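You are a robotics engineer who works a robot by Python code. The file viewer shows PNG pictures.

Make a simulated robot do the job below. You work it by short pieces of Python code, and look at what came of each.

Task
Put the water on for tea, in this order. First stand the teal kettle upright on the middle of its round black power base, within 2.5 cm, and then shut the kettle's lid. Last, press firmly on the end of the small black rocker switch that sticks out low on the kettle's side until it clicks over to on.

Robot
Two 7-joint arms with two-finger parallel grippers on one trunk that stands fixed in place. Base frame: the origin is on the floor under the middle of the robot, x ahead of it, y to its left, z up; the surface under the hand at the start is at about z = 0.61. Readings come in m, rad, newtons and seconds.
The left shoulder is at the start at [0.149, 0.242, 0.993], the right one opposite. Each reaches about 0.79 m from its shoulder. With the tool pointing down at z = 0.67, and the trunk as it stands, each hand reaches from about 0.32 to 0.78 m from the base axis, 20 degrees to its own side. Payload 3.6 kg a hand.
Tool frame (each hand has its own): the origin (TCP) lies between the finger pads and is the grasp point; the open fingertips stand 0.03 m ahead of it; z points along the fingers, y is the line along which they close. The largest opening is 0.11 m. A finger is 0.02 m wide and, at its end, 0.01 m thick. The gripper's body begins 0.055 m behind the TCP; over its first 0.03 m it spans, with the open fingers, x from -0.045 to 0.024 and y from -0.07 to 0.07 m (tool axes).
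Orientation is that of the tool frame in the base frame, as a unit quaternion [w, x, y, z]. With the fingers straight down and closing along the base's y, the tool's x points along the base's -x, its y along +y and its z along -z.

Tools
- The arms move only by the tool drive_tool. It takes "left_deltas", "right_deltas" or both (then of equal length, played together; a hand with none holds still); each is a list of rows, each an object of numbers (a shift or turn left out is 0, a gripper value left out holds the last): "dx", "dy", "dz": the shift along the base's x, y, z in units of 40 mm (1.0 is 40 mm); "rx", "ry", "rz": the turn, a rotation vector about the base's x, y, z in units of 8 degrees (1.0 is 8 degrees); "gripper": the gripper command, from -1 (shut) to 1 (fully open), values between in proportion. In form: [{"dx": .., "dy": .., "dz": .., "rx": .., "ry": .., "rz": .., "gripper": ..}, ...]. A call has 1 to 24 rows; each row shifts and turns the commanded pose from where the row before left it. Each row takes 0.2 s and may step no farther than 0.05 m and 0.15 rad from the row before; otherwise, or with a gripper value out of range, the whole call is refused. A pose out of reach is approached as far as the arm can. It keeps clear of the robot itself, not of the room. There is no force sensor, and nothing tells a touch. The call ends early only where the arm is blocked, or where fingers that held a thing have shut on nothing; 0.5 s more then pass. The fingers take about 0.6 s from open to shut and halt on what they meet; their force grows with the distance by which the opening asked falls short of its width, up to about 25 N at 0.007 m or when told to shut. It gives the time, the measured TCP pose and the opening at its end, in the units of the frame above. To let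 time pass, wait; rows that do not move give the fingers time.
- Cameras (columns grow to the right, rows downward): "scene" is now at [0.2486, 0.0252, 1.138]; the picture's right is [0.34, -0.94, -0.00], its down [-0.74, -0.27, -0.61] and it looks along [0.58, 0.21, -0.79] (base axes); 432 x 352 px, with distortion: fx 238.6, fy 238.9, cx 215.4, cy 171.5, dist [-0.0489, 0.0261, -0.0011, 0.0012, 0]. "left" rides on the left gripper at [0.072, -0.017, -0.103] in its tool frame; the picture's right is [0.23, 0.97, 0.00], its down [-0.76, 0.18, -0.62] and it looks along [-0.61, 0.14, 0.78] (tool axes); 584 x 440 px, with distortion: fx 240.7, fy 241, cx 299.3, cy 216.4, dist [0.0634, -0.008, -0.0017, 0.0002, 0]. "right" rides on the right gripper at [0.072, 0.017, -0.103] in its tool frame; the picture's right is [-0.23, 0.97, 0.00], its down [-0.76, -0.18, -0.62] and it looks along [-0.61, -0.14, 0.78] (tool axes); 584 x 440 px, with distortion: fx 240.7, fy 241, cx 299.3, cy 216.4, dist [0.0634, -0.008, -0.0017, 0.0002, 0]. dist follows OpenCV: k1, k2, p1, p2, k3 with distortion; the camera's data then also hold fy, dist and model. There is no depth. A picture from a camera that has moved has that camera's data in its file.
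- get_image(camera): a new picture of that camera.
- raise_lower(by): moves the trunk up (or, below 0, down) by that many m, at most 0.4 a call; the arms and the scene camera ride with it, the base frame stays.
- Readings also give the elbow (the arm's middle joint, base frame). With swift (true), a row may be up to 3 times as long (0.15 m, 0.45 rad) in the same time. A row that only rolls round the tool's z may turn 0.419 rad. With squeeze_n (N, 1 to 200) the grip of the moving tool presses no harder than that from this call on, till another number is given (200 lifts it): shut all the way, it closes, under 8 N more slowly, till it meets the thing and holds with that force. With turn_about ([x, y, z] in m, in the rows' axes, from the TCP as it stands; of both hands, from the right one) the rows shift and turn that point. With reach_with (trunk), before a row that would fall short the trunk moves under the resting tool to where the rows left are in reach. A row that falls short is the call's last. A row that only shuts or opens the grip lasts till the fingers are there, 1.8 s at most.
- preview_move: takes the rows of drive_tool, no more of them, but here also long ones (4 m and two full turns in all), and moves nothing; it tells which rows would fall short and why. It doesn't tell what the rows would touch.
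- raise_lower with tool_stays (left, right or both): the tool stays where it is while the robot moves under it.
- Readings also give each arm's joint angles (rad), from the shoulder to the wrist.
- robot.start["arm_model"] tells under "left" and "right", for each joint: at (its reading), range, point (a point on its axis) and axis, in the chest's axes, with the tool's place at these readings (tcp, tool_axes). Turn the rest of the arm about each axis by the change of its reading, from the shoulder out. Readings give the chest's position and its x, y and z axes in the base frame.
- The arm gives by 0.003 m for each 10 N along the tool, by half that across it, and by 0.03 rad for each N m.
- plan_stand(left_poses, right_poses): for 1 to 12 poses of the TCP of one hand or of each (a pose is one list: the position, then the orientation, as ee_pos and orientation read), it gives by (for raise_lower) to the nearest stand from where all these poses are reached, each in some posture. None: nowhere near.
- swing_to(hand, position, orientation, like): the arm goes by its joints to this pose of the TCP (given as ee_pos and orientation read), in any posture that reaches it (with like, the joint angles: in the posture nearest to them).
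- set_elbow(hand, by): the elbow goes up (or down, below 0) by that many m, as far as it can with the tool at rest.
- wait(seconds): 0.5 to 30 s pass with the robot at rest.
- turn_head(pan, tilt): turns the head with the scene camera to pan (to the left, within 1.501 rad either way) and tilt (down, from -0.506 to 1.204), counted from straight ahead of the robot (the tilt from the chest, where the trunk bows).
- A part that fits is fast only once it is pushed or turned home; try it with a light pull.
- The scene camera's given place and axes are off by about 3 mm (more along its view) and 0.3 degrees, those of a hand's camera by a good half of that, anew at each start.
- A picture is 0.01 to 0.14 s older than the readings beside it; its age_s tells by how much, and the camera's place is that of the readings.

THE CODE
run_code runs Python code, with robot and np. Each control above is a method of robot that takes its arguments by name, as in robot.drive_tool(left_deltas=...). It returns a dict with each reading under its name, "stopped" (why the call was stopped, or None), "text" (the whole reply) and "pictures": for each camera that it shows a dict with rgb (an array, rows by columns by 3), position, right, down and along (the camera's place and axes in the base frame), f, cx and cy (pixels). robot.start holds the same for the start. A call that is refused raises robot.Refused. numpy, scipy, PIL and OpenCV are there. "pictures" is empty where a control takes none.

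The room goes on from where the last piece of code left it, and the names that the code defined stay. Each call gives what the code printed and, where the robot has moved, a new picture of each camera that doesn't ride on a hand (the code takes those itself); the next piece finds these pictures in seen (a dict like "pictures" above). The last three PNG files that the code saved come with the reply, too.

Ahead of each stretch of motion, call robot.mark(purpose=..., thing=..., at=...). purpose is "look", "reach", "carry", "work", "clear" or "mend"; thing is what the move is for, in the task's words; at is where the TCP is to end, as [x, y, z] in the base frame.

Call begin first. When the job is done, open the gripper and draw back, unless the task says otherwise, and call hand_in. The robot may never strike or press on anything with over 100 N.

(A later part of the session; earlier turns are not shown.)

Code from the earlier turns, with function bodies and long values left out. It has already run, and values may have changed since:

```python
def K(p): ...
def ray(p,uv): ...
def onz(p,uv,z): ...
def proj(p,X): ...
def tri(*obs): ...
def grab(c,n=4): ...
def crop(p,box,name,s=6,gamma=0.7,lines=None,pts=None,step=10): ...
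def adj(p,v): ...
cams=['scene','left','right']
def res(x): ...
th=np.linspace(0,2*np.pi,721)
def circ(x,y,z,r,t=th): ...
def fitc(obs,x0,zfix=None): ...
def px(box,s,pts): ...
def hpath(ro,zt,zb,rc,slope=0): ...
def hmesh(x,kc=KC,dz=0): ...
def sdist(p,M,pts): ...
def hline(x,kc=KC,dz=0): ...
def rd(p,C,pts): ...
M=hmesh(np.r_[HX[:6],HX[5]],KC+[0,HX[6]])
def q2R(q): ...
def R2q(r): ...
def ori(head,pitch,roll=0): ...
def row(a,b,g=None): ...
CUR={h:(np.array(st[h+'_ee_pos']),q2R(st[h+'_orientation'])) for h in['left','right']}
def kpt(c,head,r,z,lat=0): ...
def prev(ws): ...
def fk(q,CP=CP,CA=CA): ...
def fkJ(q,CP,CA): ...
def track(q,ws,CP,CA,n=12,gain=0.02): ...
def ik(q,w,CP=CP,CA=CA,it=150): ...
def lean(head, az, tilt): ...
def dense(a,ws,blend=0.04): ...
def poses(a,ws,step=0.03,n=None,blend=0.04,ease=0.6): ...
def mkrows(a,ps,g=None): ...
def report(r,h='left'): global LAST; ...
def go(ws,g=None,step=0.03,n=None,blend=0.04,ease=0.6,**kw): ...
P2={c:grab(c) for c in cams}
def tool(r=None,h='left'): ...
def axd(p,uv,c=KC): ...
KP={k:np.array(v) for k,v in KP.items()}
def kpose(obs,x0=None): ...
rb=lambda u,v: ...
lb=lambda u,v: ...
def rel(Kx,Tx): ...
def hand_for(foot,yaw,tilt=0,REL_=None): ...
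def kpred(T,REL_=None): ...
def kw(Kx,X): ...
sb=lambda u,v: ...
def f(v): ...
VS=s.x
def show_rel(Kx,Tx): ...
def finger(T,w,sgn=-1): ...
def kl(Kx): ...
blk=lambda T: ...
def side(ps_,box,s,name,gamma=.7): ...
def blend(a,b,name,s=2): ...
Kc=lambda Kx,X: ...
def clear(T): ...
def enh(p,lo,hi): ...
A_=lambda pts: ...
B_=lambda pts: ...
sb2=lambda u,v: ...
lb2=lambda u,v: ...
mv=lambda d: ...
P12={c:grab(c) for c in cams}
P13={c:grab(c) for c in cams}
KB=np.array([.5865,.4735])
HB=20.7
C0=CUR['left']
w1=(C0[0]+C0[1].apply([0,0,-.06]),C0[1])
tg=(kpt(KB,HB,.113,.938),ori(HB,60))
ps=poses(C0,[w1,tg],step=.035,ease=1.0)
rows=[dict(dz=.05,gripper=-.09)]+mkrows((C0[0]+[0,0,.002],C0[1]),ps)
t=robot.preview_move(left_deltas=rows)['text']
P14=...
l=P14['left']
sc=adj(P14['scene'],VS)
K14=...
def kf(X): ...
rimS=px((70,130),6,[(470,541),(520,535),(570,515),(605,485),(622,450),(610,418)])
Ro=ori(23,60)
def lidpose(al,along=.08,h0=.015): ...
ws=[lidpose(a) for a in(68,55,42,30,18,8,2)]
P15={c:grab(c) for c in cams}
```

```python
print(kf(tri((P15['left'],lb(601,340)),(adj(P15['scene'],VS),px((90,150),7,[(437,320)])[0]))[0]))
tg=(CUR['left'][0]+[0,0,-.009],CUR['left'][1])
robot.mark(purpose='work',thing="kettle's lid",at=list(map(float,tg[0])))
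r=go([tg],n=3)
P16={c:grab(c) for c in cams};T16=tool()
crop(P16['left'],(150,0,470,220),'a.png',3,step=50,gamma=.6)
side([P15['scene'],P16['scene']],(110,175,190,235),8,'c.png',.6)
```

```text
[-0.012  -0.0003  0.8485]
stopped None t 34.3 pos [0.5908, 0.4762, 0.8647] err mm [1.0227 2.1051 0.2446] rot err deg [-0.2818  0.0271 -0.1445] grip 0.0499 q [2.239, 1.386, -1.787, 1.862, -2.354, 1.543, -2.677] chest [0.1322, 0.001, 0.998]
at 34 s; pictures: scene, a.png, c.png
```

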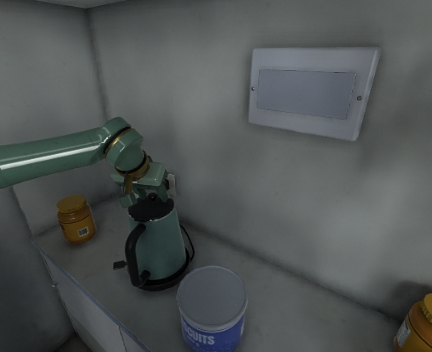

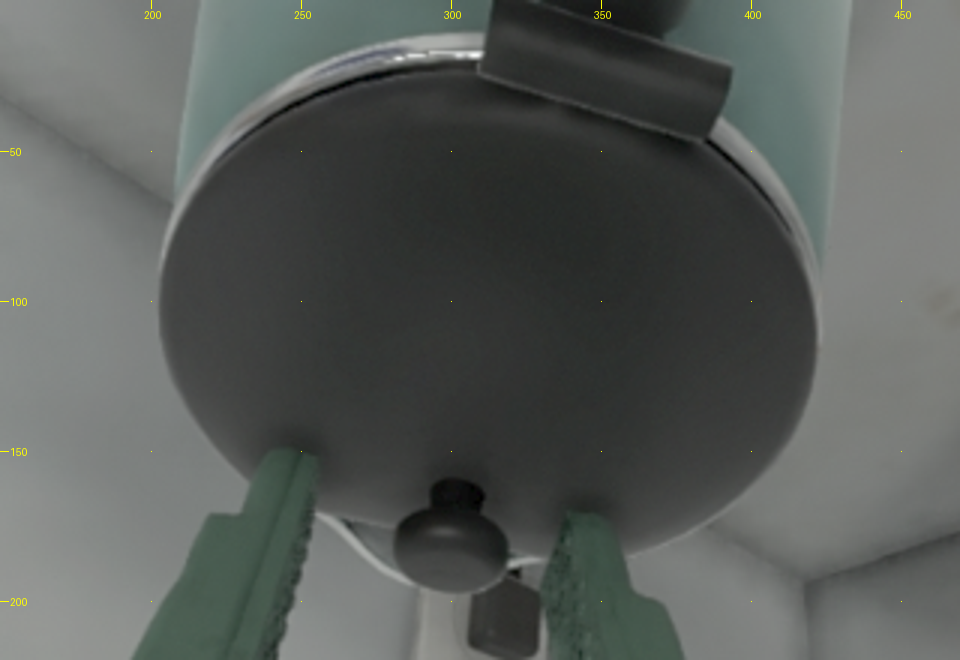

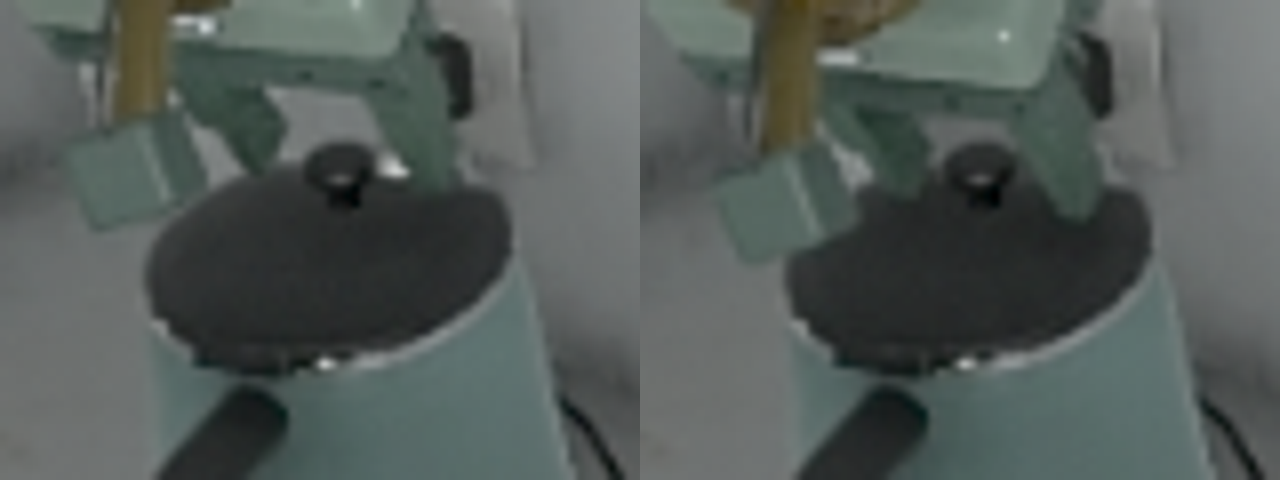

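```python
tg=(CUR['left'][0]+[0,0,-.008],CUR['left'][1])
robot.mark(purpose='work',thing="kettle's lid",at=list(map(float,tg[0])))
r=go([tg],n=3)
P17={c:grab(c) for c in cams};T17=tool()
crop(P17['left'],(150,0,470,220),'a.png',3,step=50,gamma=.6)
side([P16['scene'],P17['scene']],(110,175,190,235),8,'c.png',.6)
```

```text
stopped None t 35.2 pos [0.5899, 0.4751, 0.8625] err mm [0.1227 1.0051 6.0446] rot err deg [ 0.1668 -0.3636 -0.1673] grip 0.0497 q [2.227, 1.389, -1.787, 1.866, -2.363, 1.524, -2.662] chest [0.1301, -0.0005, 0.9994]
at 35 s; pictures: scene, a.png, c.png
```

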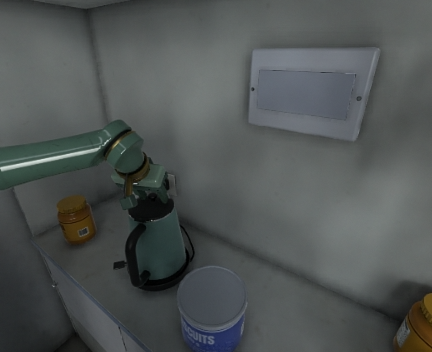

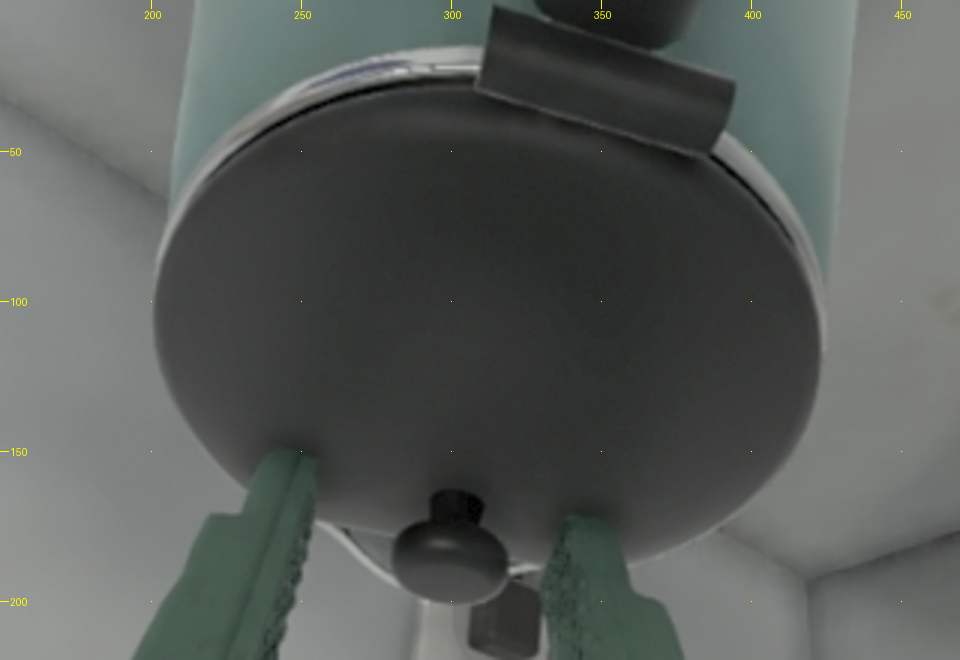

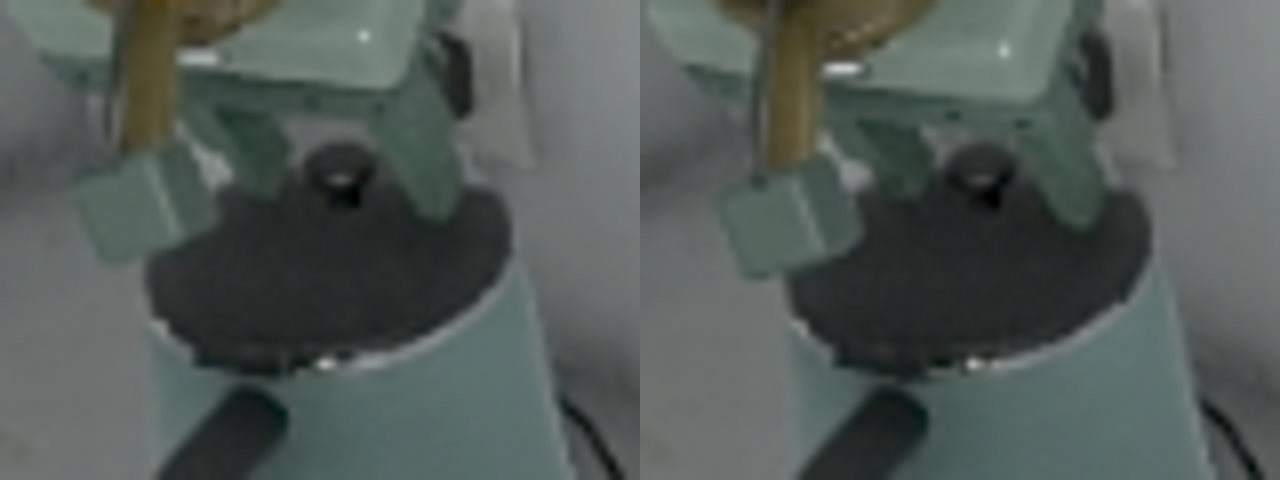

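```python
sw_end=(kw(K14,KP['sw1'])+kw(K14,KP['sw2']))/2;sw_in=(kw(K14,KP['sw3'])+kw(K14,KP['sw4']))/2
uo=sw_end-sw_in;uo[2]=0;uo/=np.linalg.norm(uo);AZ=np.degrees(np.arctan2(-uo[1],-uo[0]));print(sw_end,sw_in,AZ)
Kpts=np.concatenate([kw(K14,M.reshape(-1,3))]+[circ(*KB,z,np.interp(z,[.63,.665,.745,.825],[.078,.077,.067,.06]),th[::10]) for z in np.linspace(.63,.83,21)]+[circ(*KB,.832,r_,th[::20]) for r_ in(.02,.04)]+[circ(*kpt(KB,HB,-.012,0)[:2],.856,.011,th[::60])])
def hclear(T):
    X=T[1].inv().apply(Kpts-T[0])
    bx=lambda lo,hi:round(float(np.linalg.norm(np.maximum(0,np.maximum(np.array(lo)-X,X-np.array(hi))),axis=1).min()),3)
    return bx([-.012,-.02,-.055],[.012,.02,.03]),bx([-.045,-.06,-.22],[.045,.06,-.055]),bx([.04,-.045,-.14],[.105,.012,-.08])
C0=CUR['left']
for hh in(40,52,65):
    Rs=lean(hh,AZ,20);tip=sw_end-uo*.016;tip[2]=.672
    hov=(tip-Rs.apply([0,0,.03]),Rs)
    ws=[(C0[0]+[0,0,.06],C0[1]),(hov[0]*[1,1,0]+uo*.02+[0,0,.915],Rs),hov]
    ps=poses(C0,ws,step=.04,blend=[.035,.06],ease=.7)
    print(hh,len(ps),robot.preview_move(left_deltas=mkrows(C0,ps+[(hov[0]-[0,0,.04],Rs)]))['text'])
    if hh==52:
        for w in ps:print(kf(w[0]),hclear(w))
```

```text
[0.4892 0.5481 0.6513] [0.5119 0.5307 0.6528] -37.44059043426024
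40 17 every row is in reach
52 18 every row is in reach
[-0.0033 -0.0006  0.8675] (0.0, 0.063, 0.07)
[-0.0033 -0.0006  0.8837] (0.0, 0.078, 0.085)
[-0.002   0.0014  0.9042] (0.016, 0.096, 0.106)
[0.0044 0.0114 0.9158] (0.028, 0.111, 0.123)
[0.0131 0.0247 0.9161] (0.032, 0.116, 0.132)
[0.0227 0.0397 0.916 ] (0.038, 0.122, 0.143)
[0.0331 0.0558 0.9158] (0.049, 0.128, 0.154)
[0.0441 0.0727 0.9155] (0.058, 0.135, 0.165)
[0.0553 0.0901 0.9153] (0.064, 0.144, 0.174)
[0.0655 0.106  0.9053] (0.064, 0.146, 0.174)
[0.0696 0.1122 0.8733] (0.048, 0.12, 0.148)
[0.0684 0.1102 0.8374] (0.04, 0.086, 0.116)
[0.0667 0.1075 0.8042] (0.034, 0.055, 0.088)
[0.0653 0.1052 0.7743] (0.028, 0.031, 0.066)
[0.064  0.1031 0.7485] (0.023, 0.023, 0.055)
[0.063  0.1015 0.7274] (0.019, 0.02, 0.045)
[0.0622 0.1002 0.7112] (0.015, 0.017, 0.039)
[0.0616 0.0993 0.7002] (0.013, 0.015, 0.036)
65 20 every row is in reach
at 35 s; pictures: scene
```

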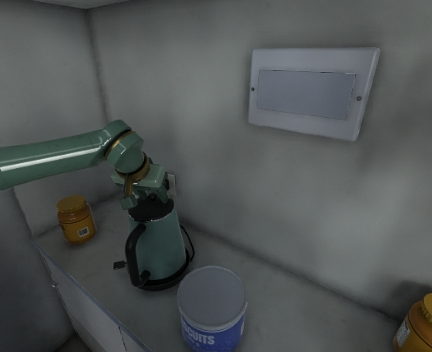

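```python
Rs=lean(52,AZ,23);tip=sw_end-uo*.015;tip[2]=.670
hov=(tip-Rs.apply([0,0,.03]),Rs)
ws=[(C0[0]+[0,0,.06],C0[1]),(hov[0]*[1,1,0]+uo*.02+[0,0,.915],Rs),hov]
n=18
robot.mark(purpose='reach',thing='rocker switch',at=list(map(float,hov[0])))
r=go(ws,n=n,blend=[.035,.08],ease=.8,g=[-.09]*4+[-.4,-.7]+[-1]*(n-6))
P18={c:grab(c) for c in cams};T18=tool()
swp=kw(K14,[KP[k] for k in('sw1','sw2','sw3','sw4')])
crop(P18['left'],(0,0,584,440),'a.png',2,step=50,gamma=.6,pts=swp)
crop(P18['left'],(200,80,400,260),'b.png',5,gamma=.6,pts=swp,lines=finger(T18,0)+finger(T18,0,1))
crop(adj(P18['scene'],VS),(60,170,200,300),'c.png',8,gamma=.6,pts=swp)
```

```text
stopped None t 39.2 pos [0.4912, 0.5485, 0.6967] err mm [-0.5917  2.3771 -0.9151] rot err deg [-0.0453 -0.1185  0.091 ] grip 0.0 q [2.173, 1.609, -2.178, 1.571, -1.541, 1.054, -2.714] chest [0.1309, -0.0001, 0.9992]
at 39 s; pictures: scene, a.png, b.png, c.png
```

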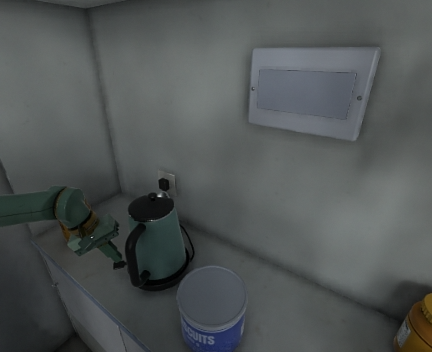

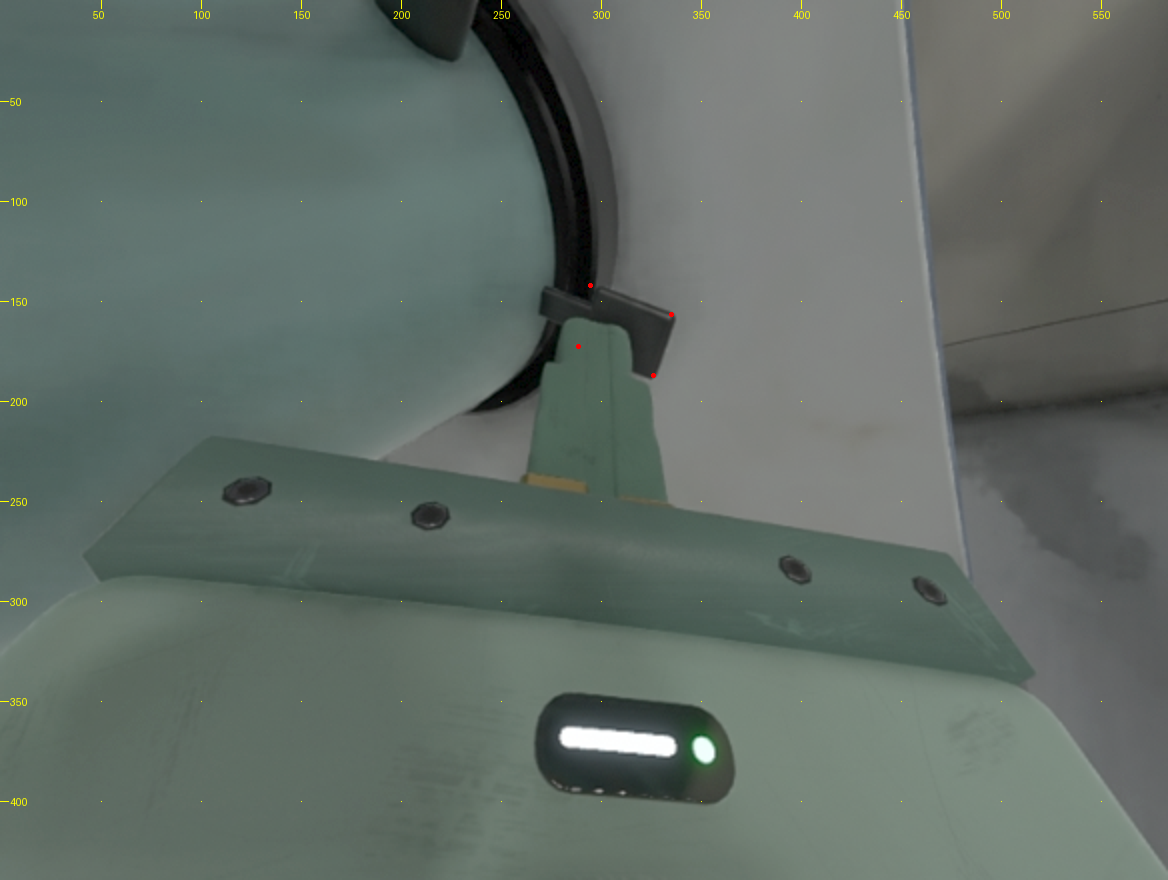

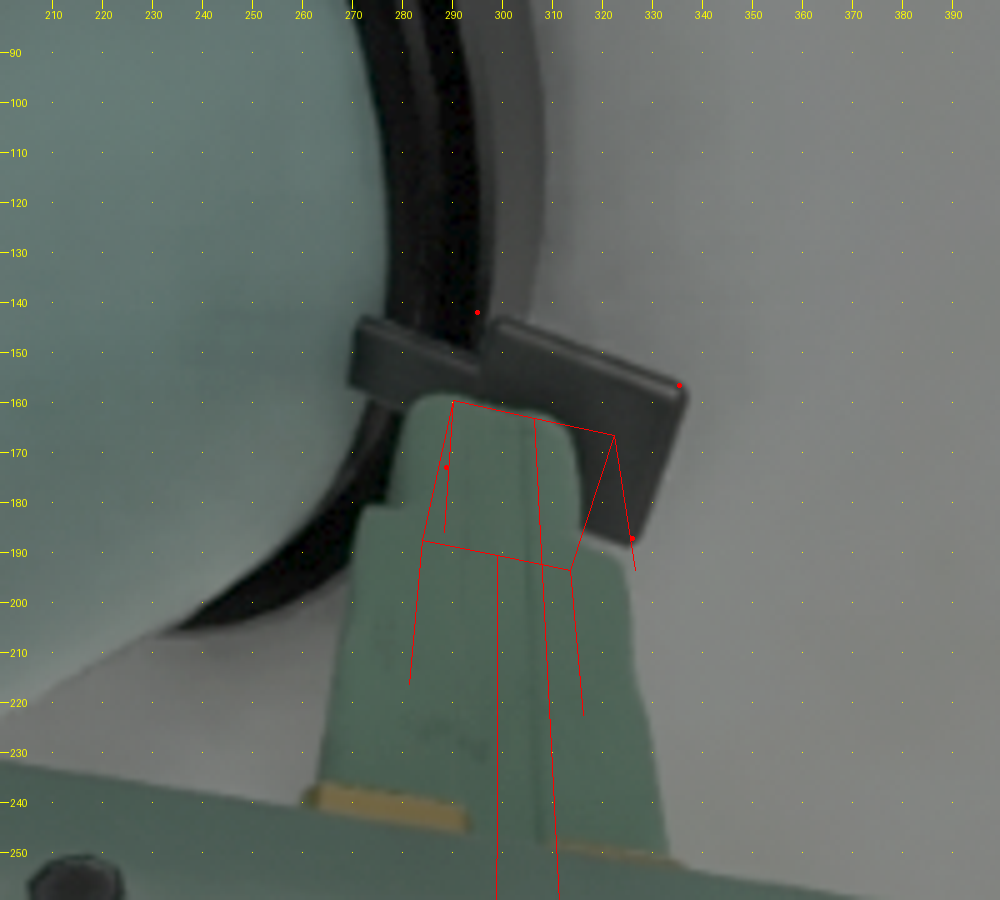

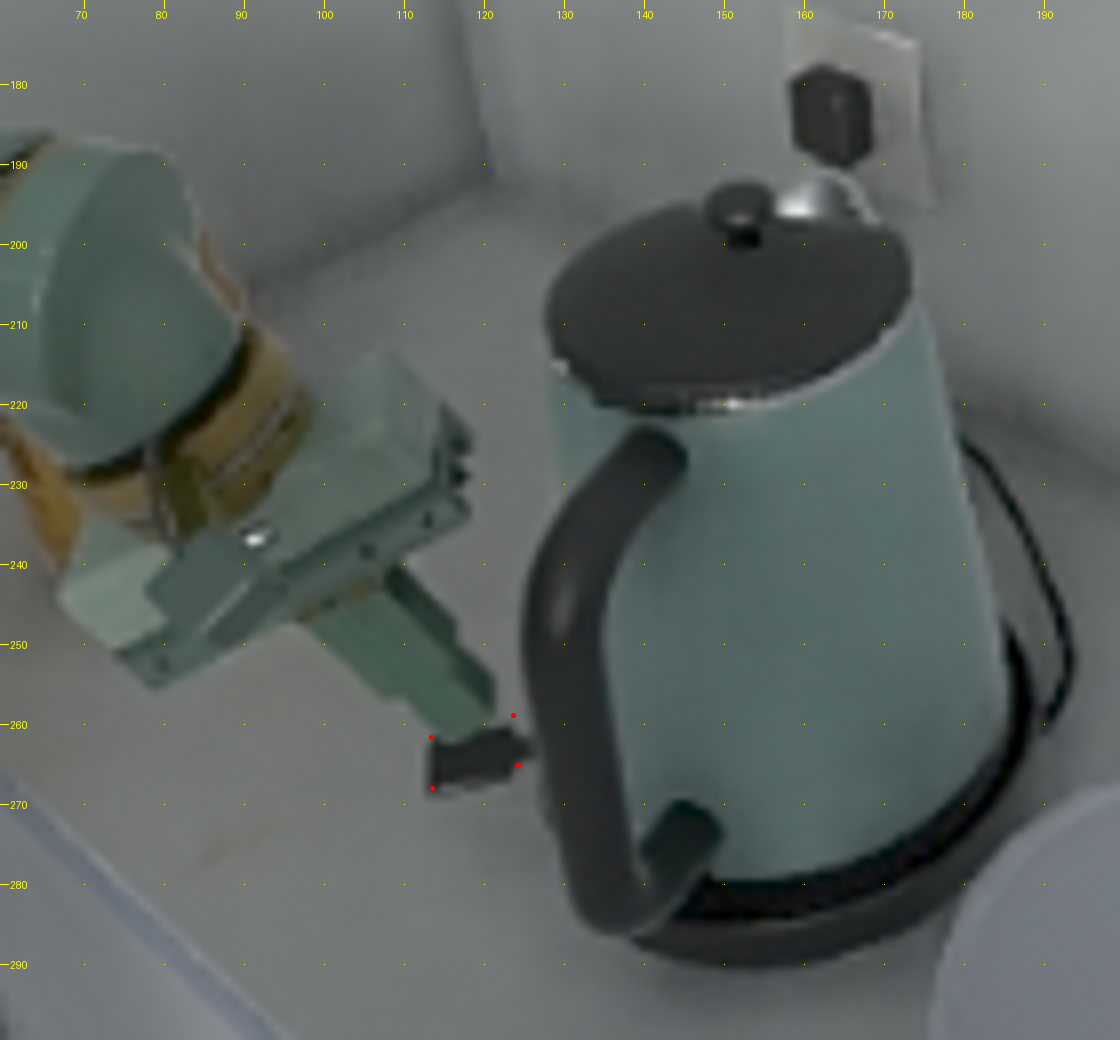

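```python
C0=CUR['left'];tg=(C0[0]+uo*.003+[0,0,-.024],C0[1])
robot.mark(purpose='work',thing='rocker switch',at=list(map(float,tg[0])))
r=go([(C0[0]+uo*.003+[0,0,-.011],C0[1]),tg],n=5,ease=.8)
P19={c:grab(c) for c in cams};T19=tool()
crop(P19['left'],(200,80,400,260),'b.png',5,gamma=.6,pts=swp)
side([P18['scene'],P19['scene']],(100,185,195,295),7,'c.png',.6)
```

```text
stopped None t 40.4 pos [0.4877, 0.5482, 0.6731] err mm [-1.7098  0.2533 -0.5151] rot err deg [-0.0453 -0.1185  0.091 ] grip 0.0 q [2.119, 1.578, -2.218, 1.539, -1.457, 0.951, -2.731] chest [0.1309, -0.0001, 0.9992]
at 40 s; pictures: scene, b.png, c.png
```

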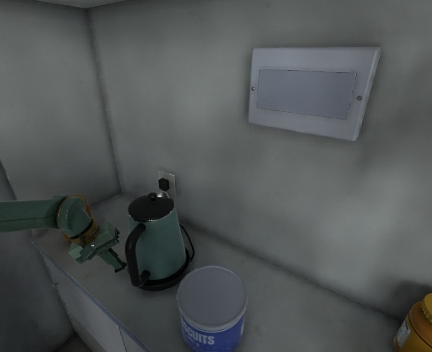

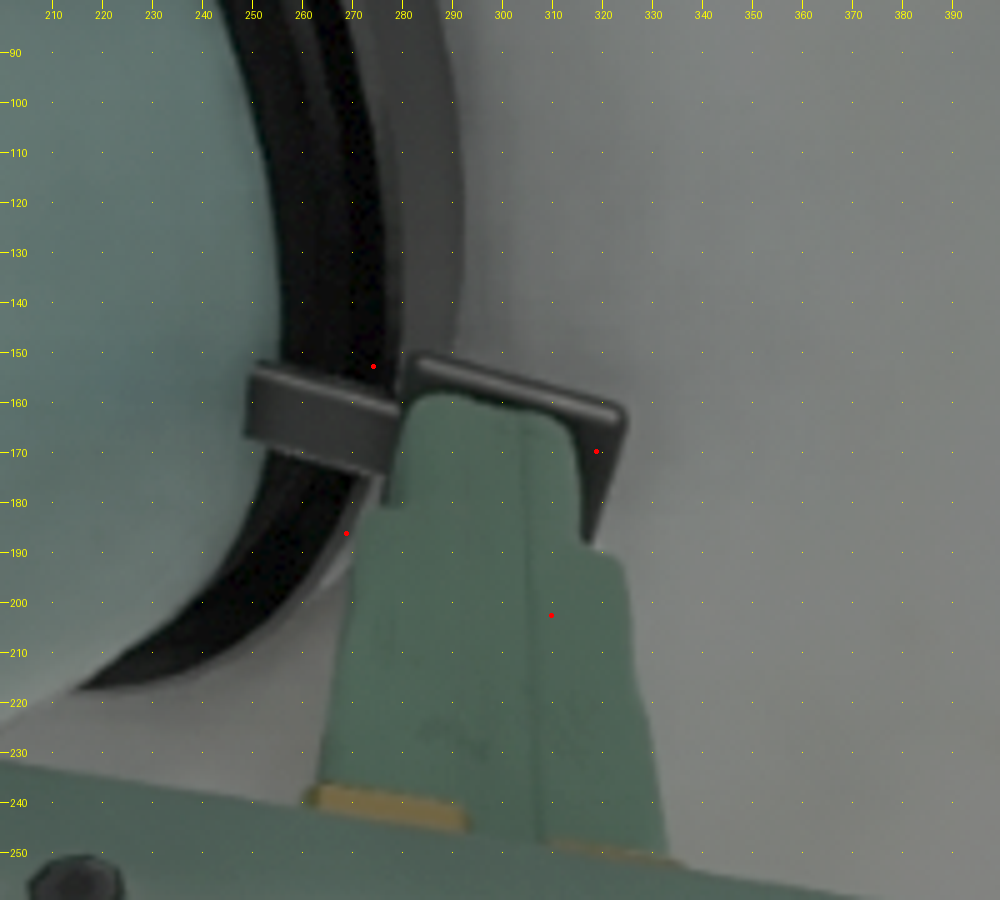

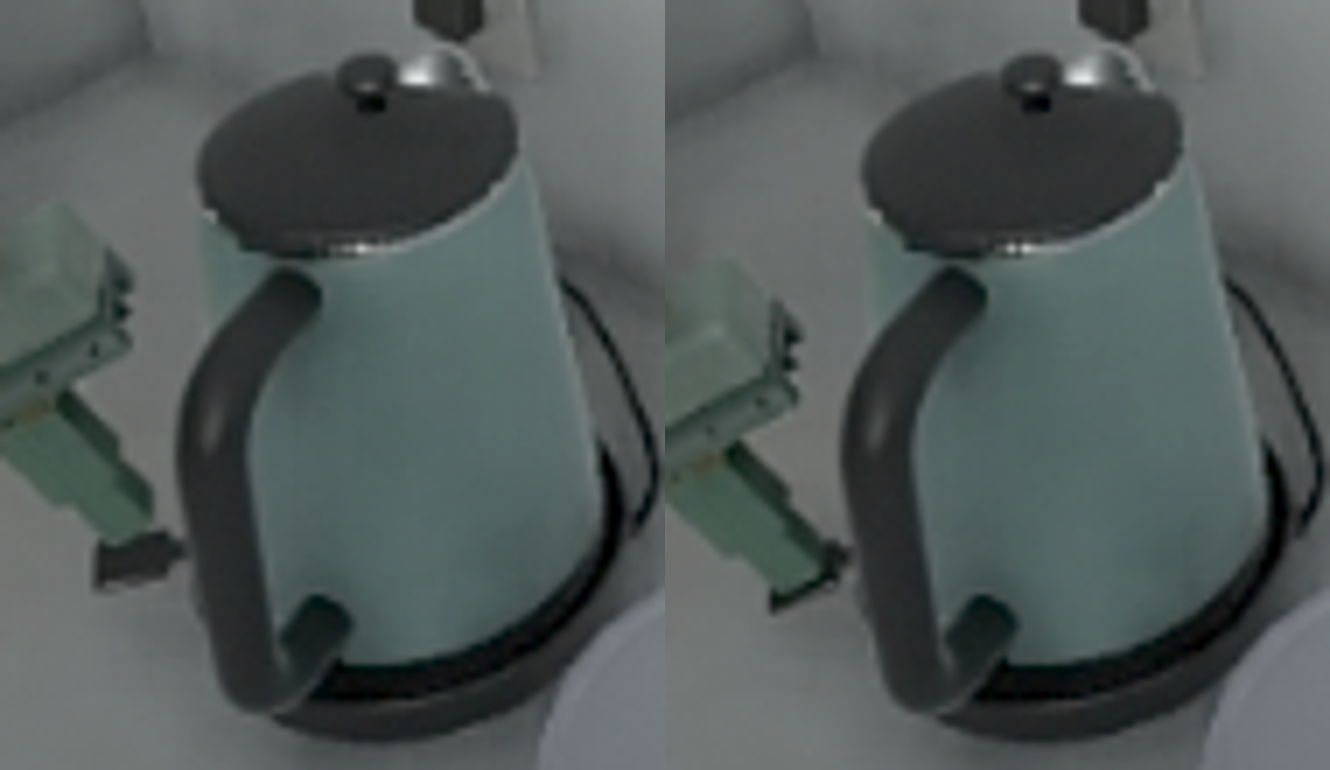

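```python
C0=CUR['left'];tg=(C0[0]-uo*.001+[0,0,-.005],C0[1])
robot.mark(purpose='work',thing='rocker switch',at=list(map(float,tg[0])))
r=go([tg],n=2)
P20={c:grab(c) for c in cams};T20=tool()
crop(P20['left'],(200,80,400,260),'b.png',5,gamma=.6,pts=swp)
side([P19['scene'],P20['scene']],(100,185,195,295),7,'c.png',.6)
```

```text
stopped None t 41.2 pos [0.4892, 0.5481, 0.6704] err mm [-1.0037  0.7612  1.7849] rot err deg [-0.0248 -0.1082  0.0417] grip 0.0 q [2.11, 1.567, -2.222, 1.531, -1.442, 0.937, -2.735] chest [0.1305, -0.0003, 0.9994]
at 41 s; pictures: scene, b.png, c.png
```

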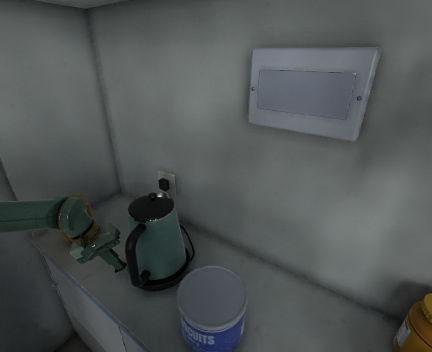

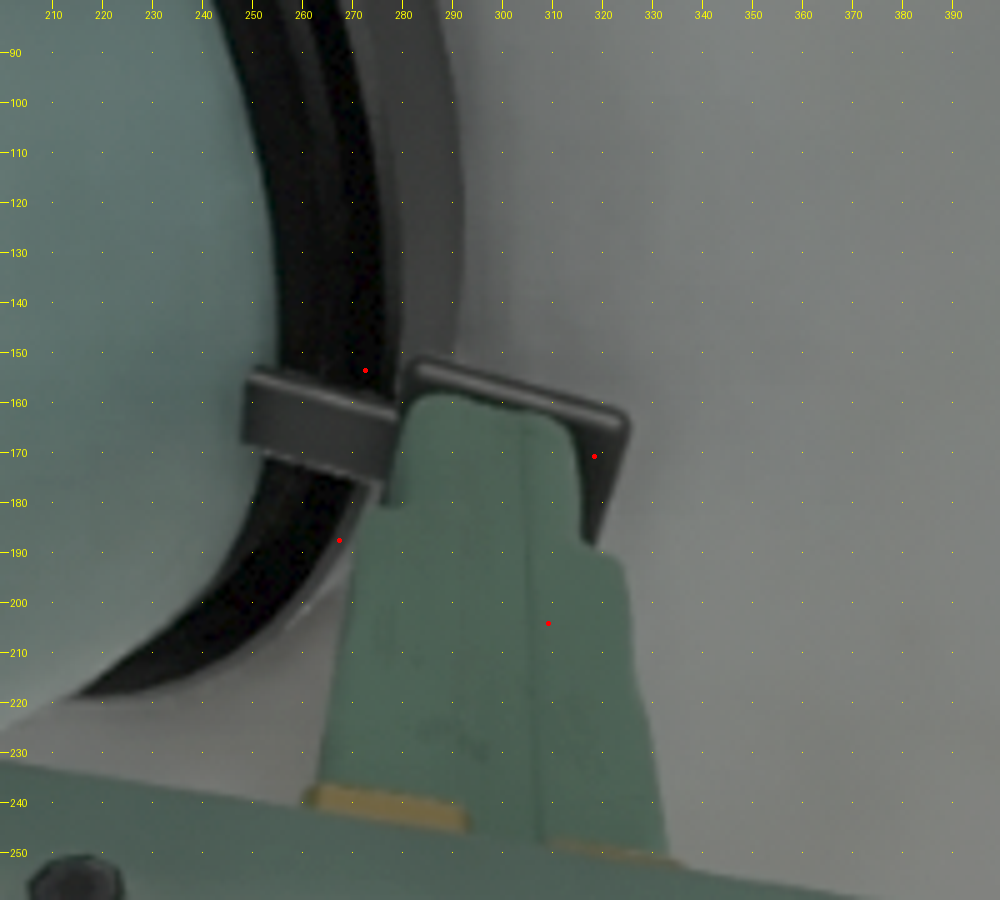

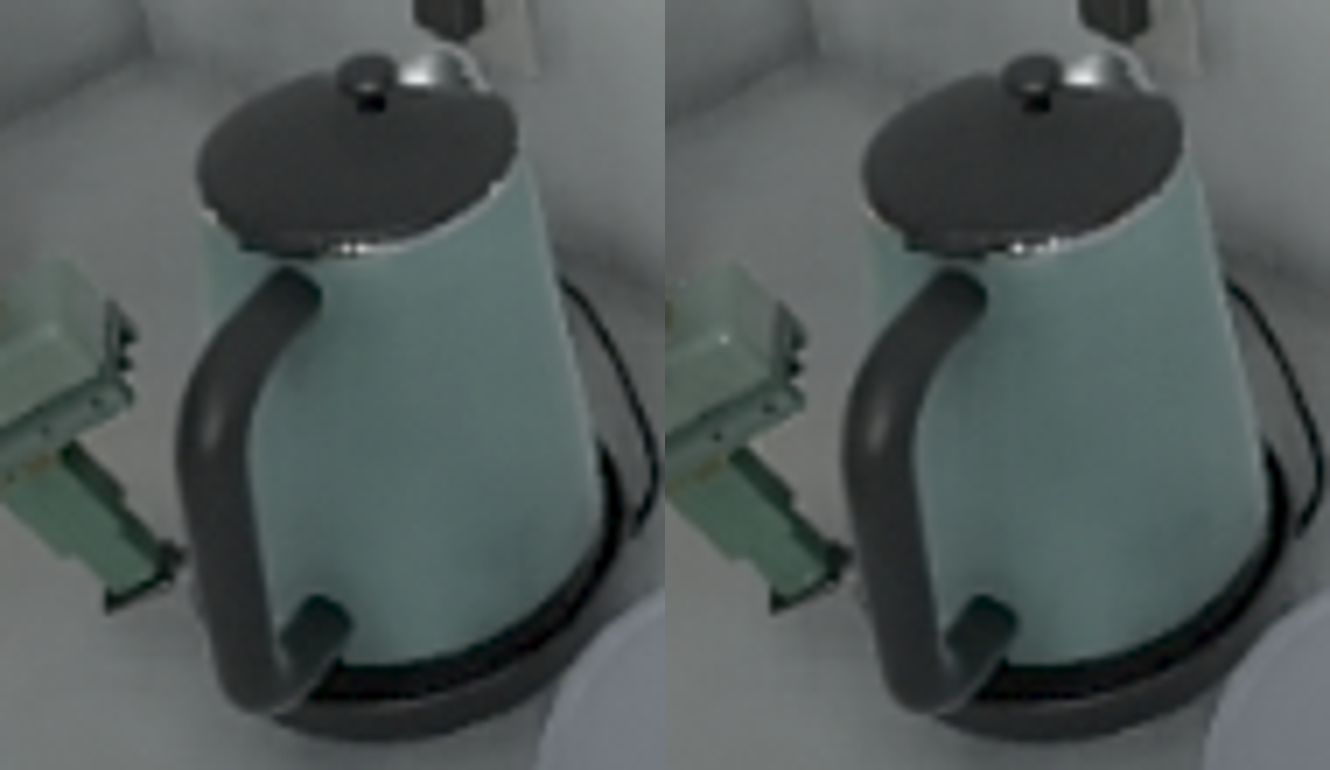

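```python
C0=CUR['left'];tg=(C0[0]+uo*.006+[0,0,.04],C0[1])
robot.mark(purpose='clear',thing='rocker switch',at=list(map(float,tg[0])))
r=go([tg],n=3)
P21={c:grab(c) for c in cams};T21=tool()
crop(P21['left'],(0,0,584,440),'a.png',2,step=50,gamma=.6,pts=swp)
crop(P21['left'],(200,80,400,260),'b.png',5,gamma=.6,pts=swp)
side([P15['scene'],P20['scene'],P21['scene']],(100,235,150,295),9,'c.png',.6)
```

```text
stopped None t 42.2 pos [0.4848, 0.552, 0.7088] err mm [-0.6398  1.0136  0.1849] rot err deg [-0.0248 -0.1082  0.0417] grip 0.0 q [2.154, 1.646, -2.112, 1.592, -1.581, 1.112, -2.726] chest [0.1308, -0.0002, 0.9992]
at 42 s; pictures: scene, a.png, b.png, c.png
```

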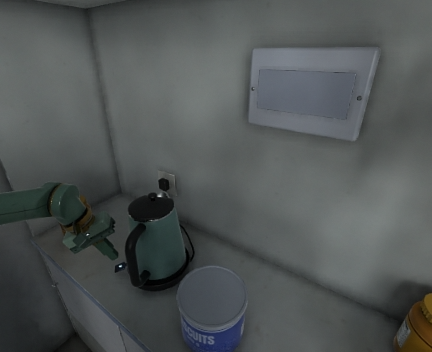

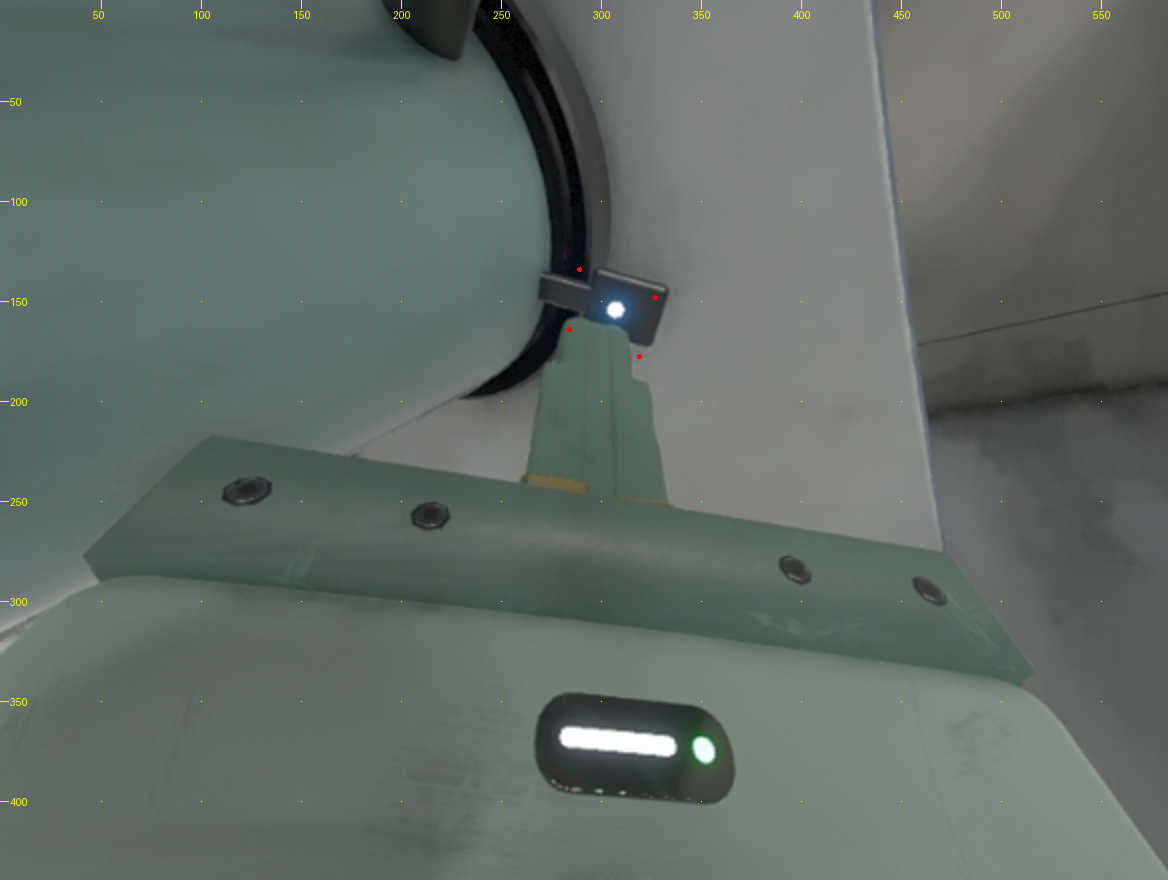

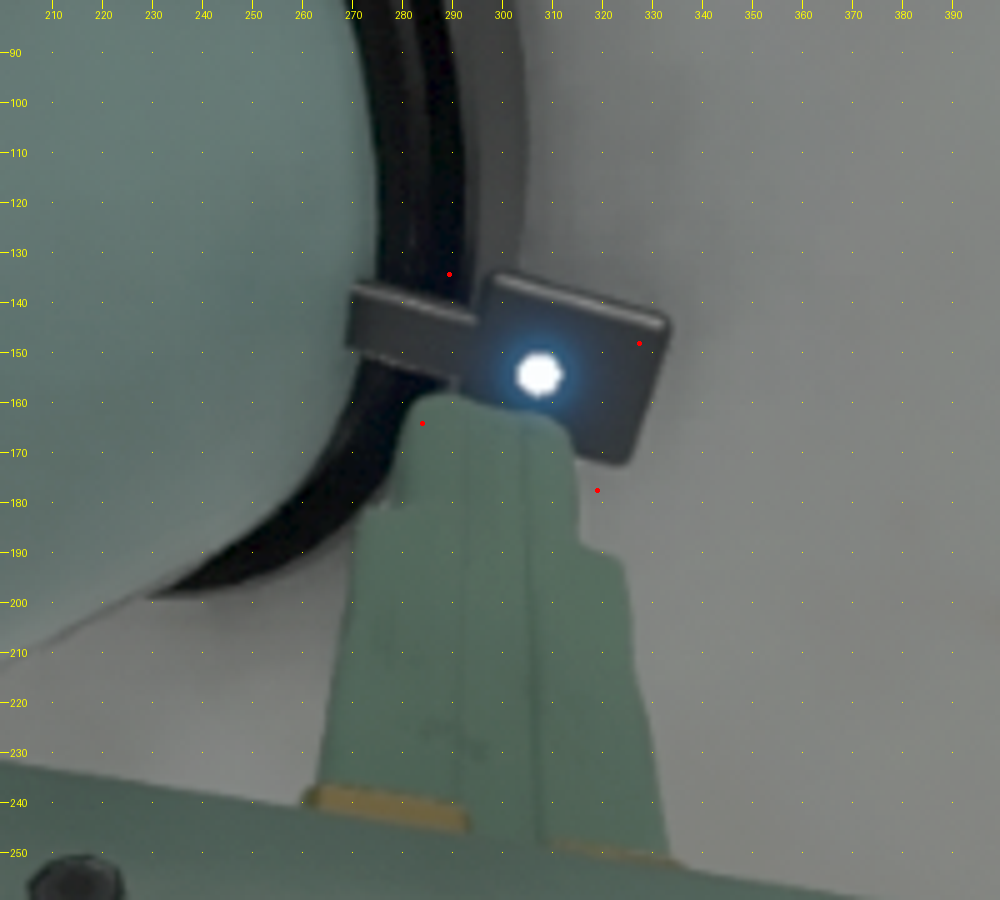

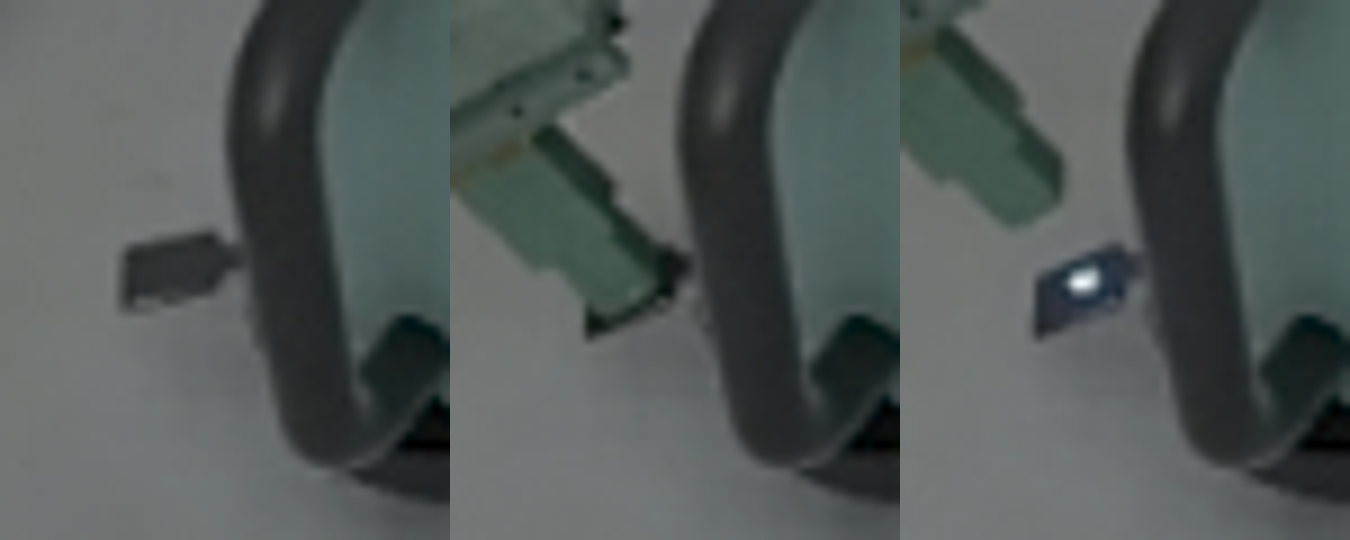

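```python
C0=CUR['left'];tg=(C0[0]+uo*.06+[0,0,.15],C0[1])
robot.mark(purpose='clear',thing='teal kettle',at=list(map(float,tg[0])))
r=go([tg],n=7,ease=.8,g=[-1,-1,-1,-.5,.2,1,1])
P22={c:grab(c) for c in cams}
crop(P22['scene'],(60,150,260,330),'a.png',5,gamma=.6)
blend(P2['scene'],P22['scene'],'b.png',3);blend(P2['right'],P22['right'],'c.png',2)
sc=adj(P22['scene'],VS)
band=px((100,230),11,[(530,550),(620,546),(720,527),(810,485),(880,430),(930,360)])
bandL=px((190,0),5,[(170,365),(230,295),(320,247),(400,229),(470,225),(535,229),(800,342),(860,410),(900,480)])
print('kettle foot band',fitc([(adj(P12['scene'],VS),band),(P13['left'],bandL)],[*KB,.645,.078])[0],'base centre [0.5874 0.4743]')
```

```text
stopped stopped in row 6 (left hand): the arm was blocked; the commanded pose is now the measured one t 44.1 pos [0.4675, 0.5702, 0.8005] err mm [ 29.6992 -17.2627 -58.1151] rot err deg [ 0.2452  0.5218 -0.6719] grip 0.1099 q [2.166, 1.761, -1.787, 1.637, -1.784, 1.545, -2.85] chest [0.134, 0.001, 0.9981]
kettle foot band [0.5906 0.4749 0.6391 0.0789] base centre [0.5874 0.4743]
at 44 s; pictures: scene, a.png, b.png, c.png
```

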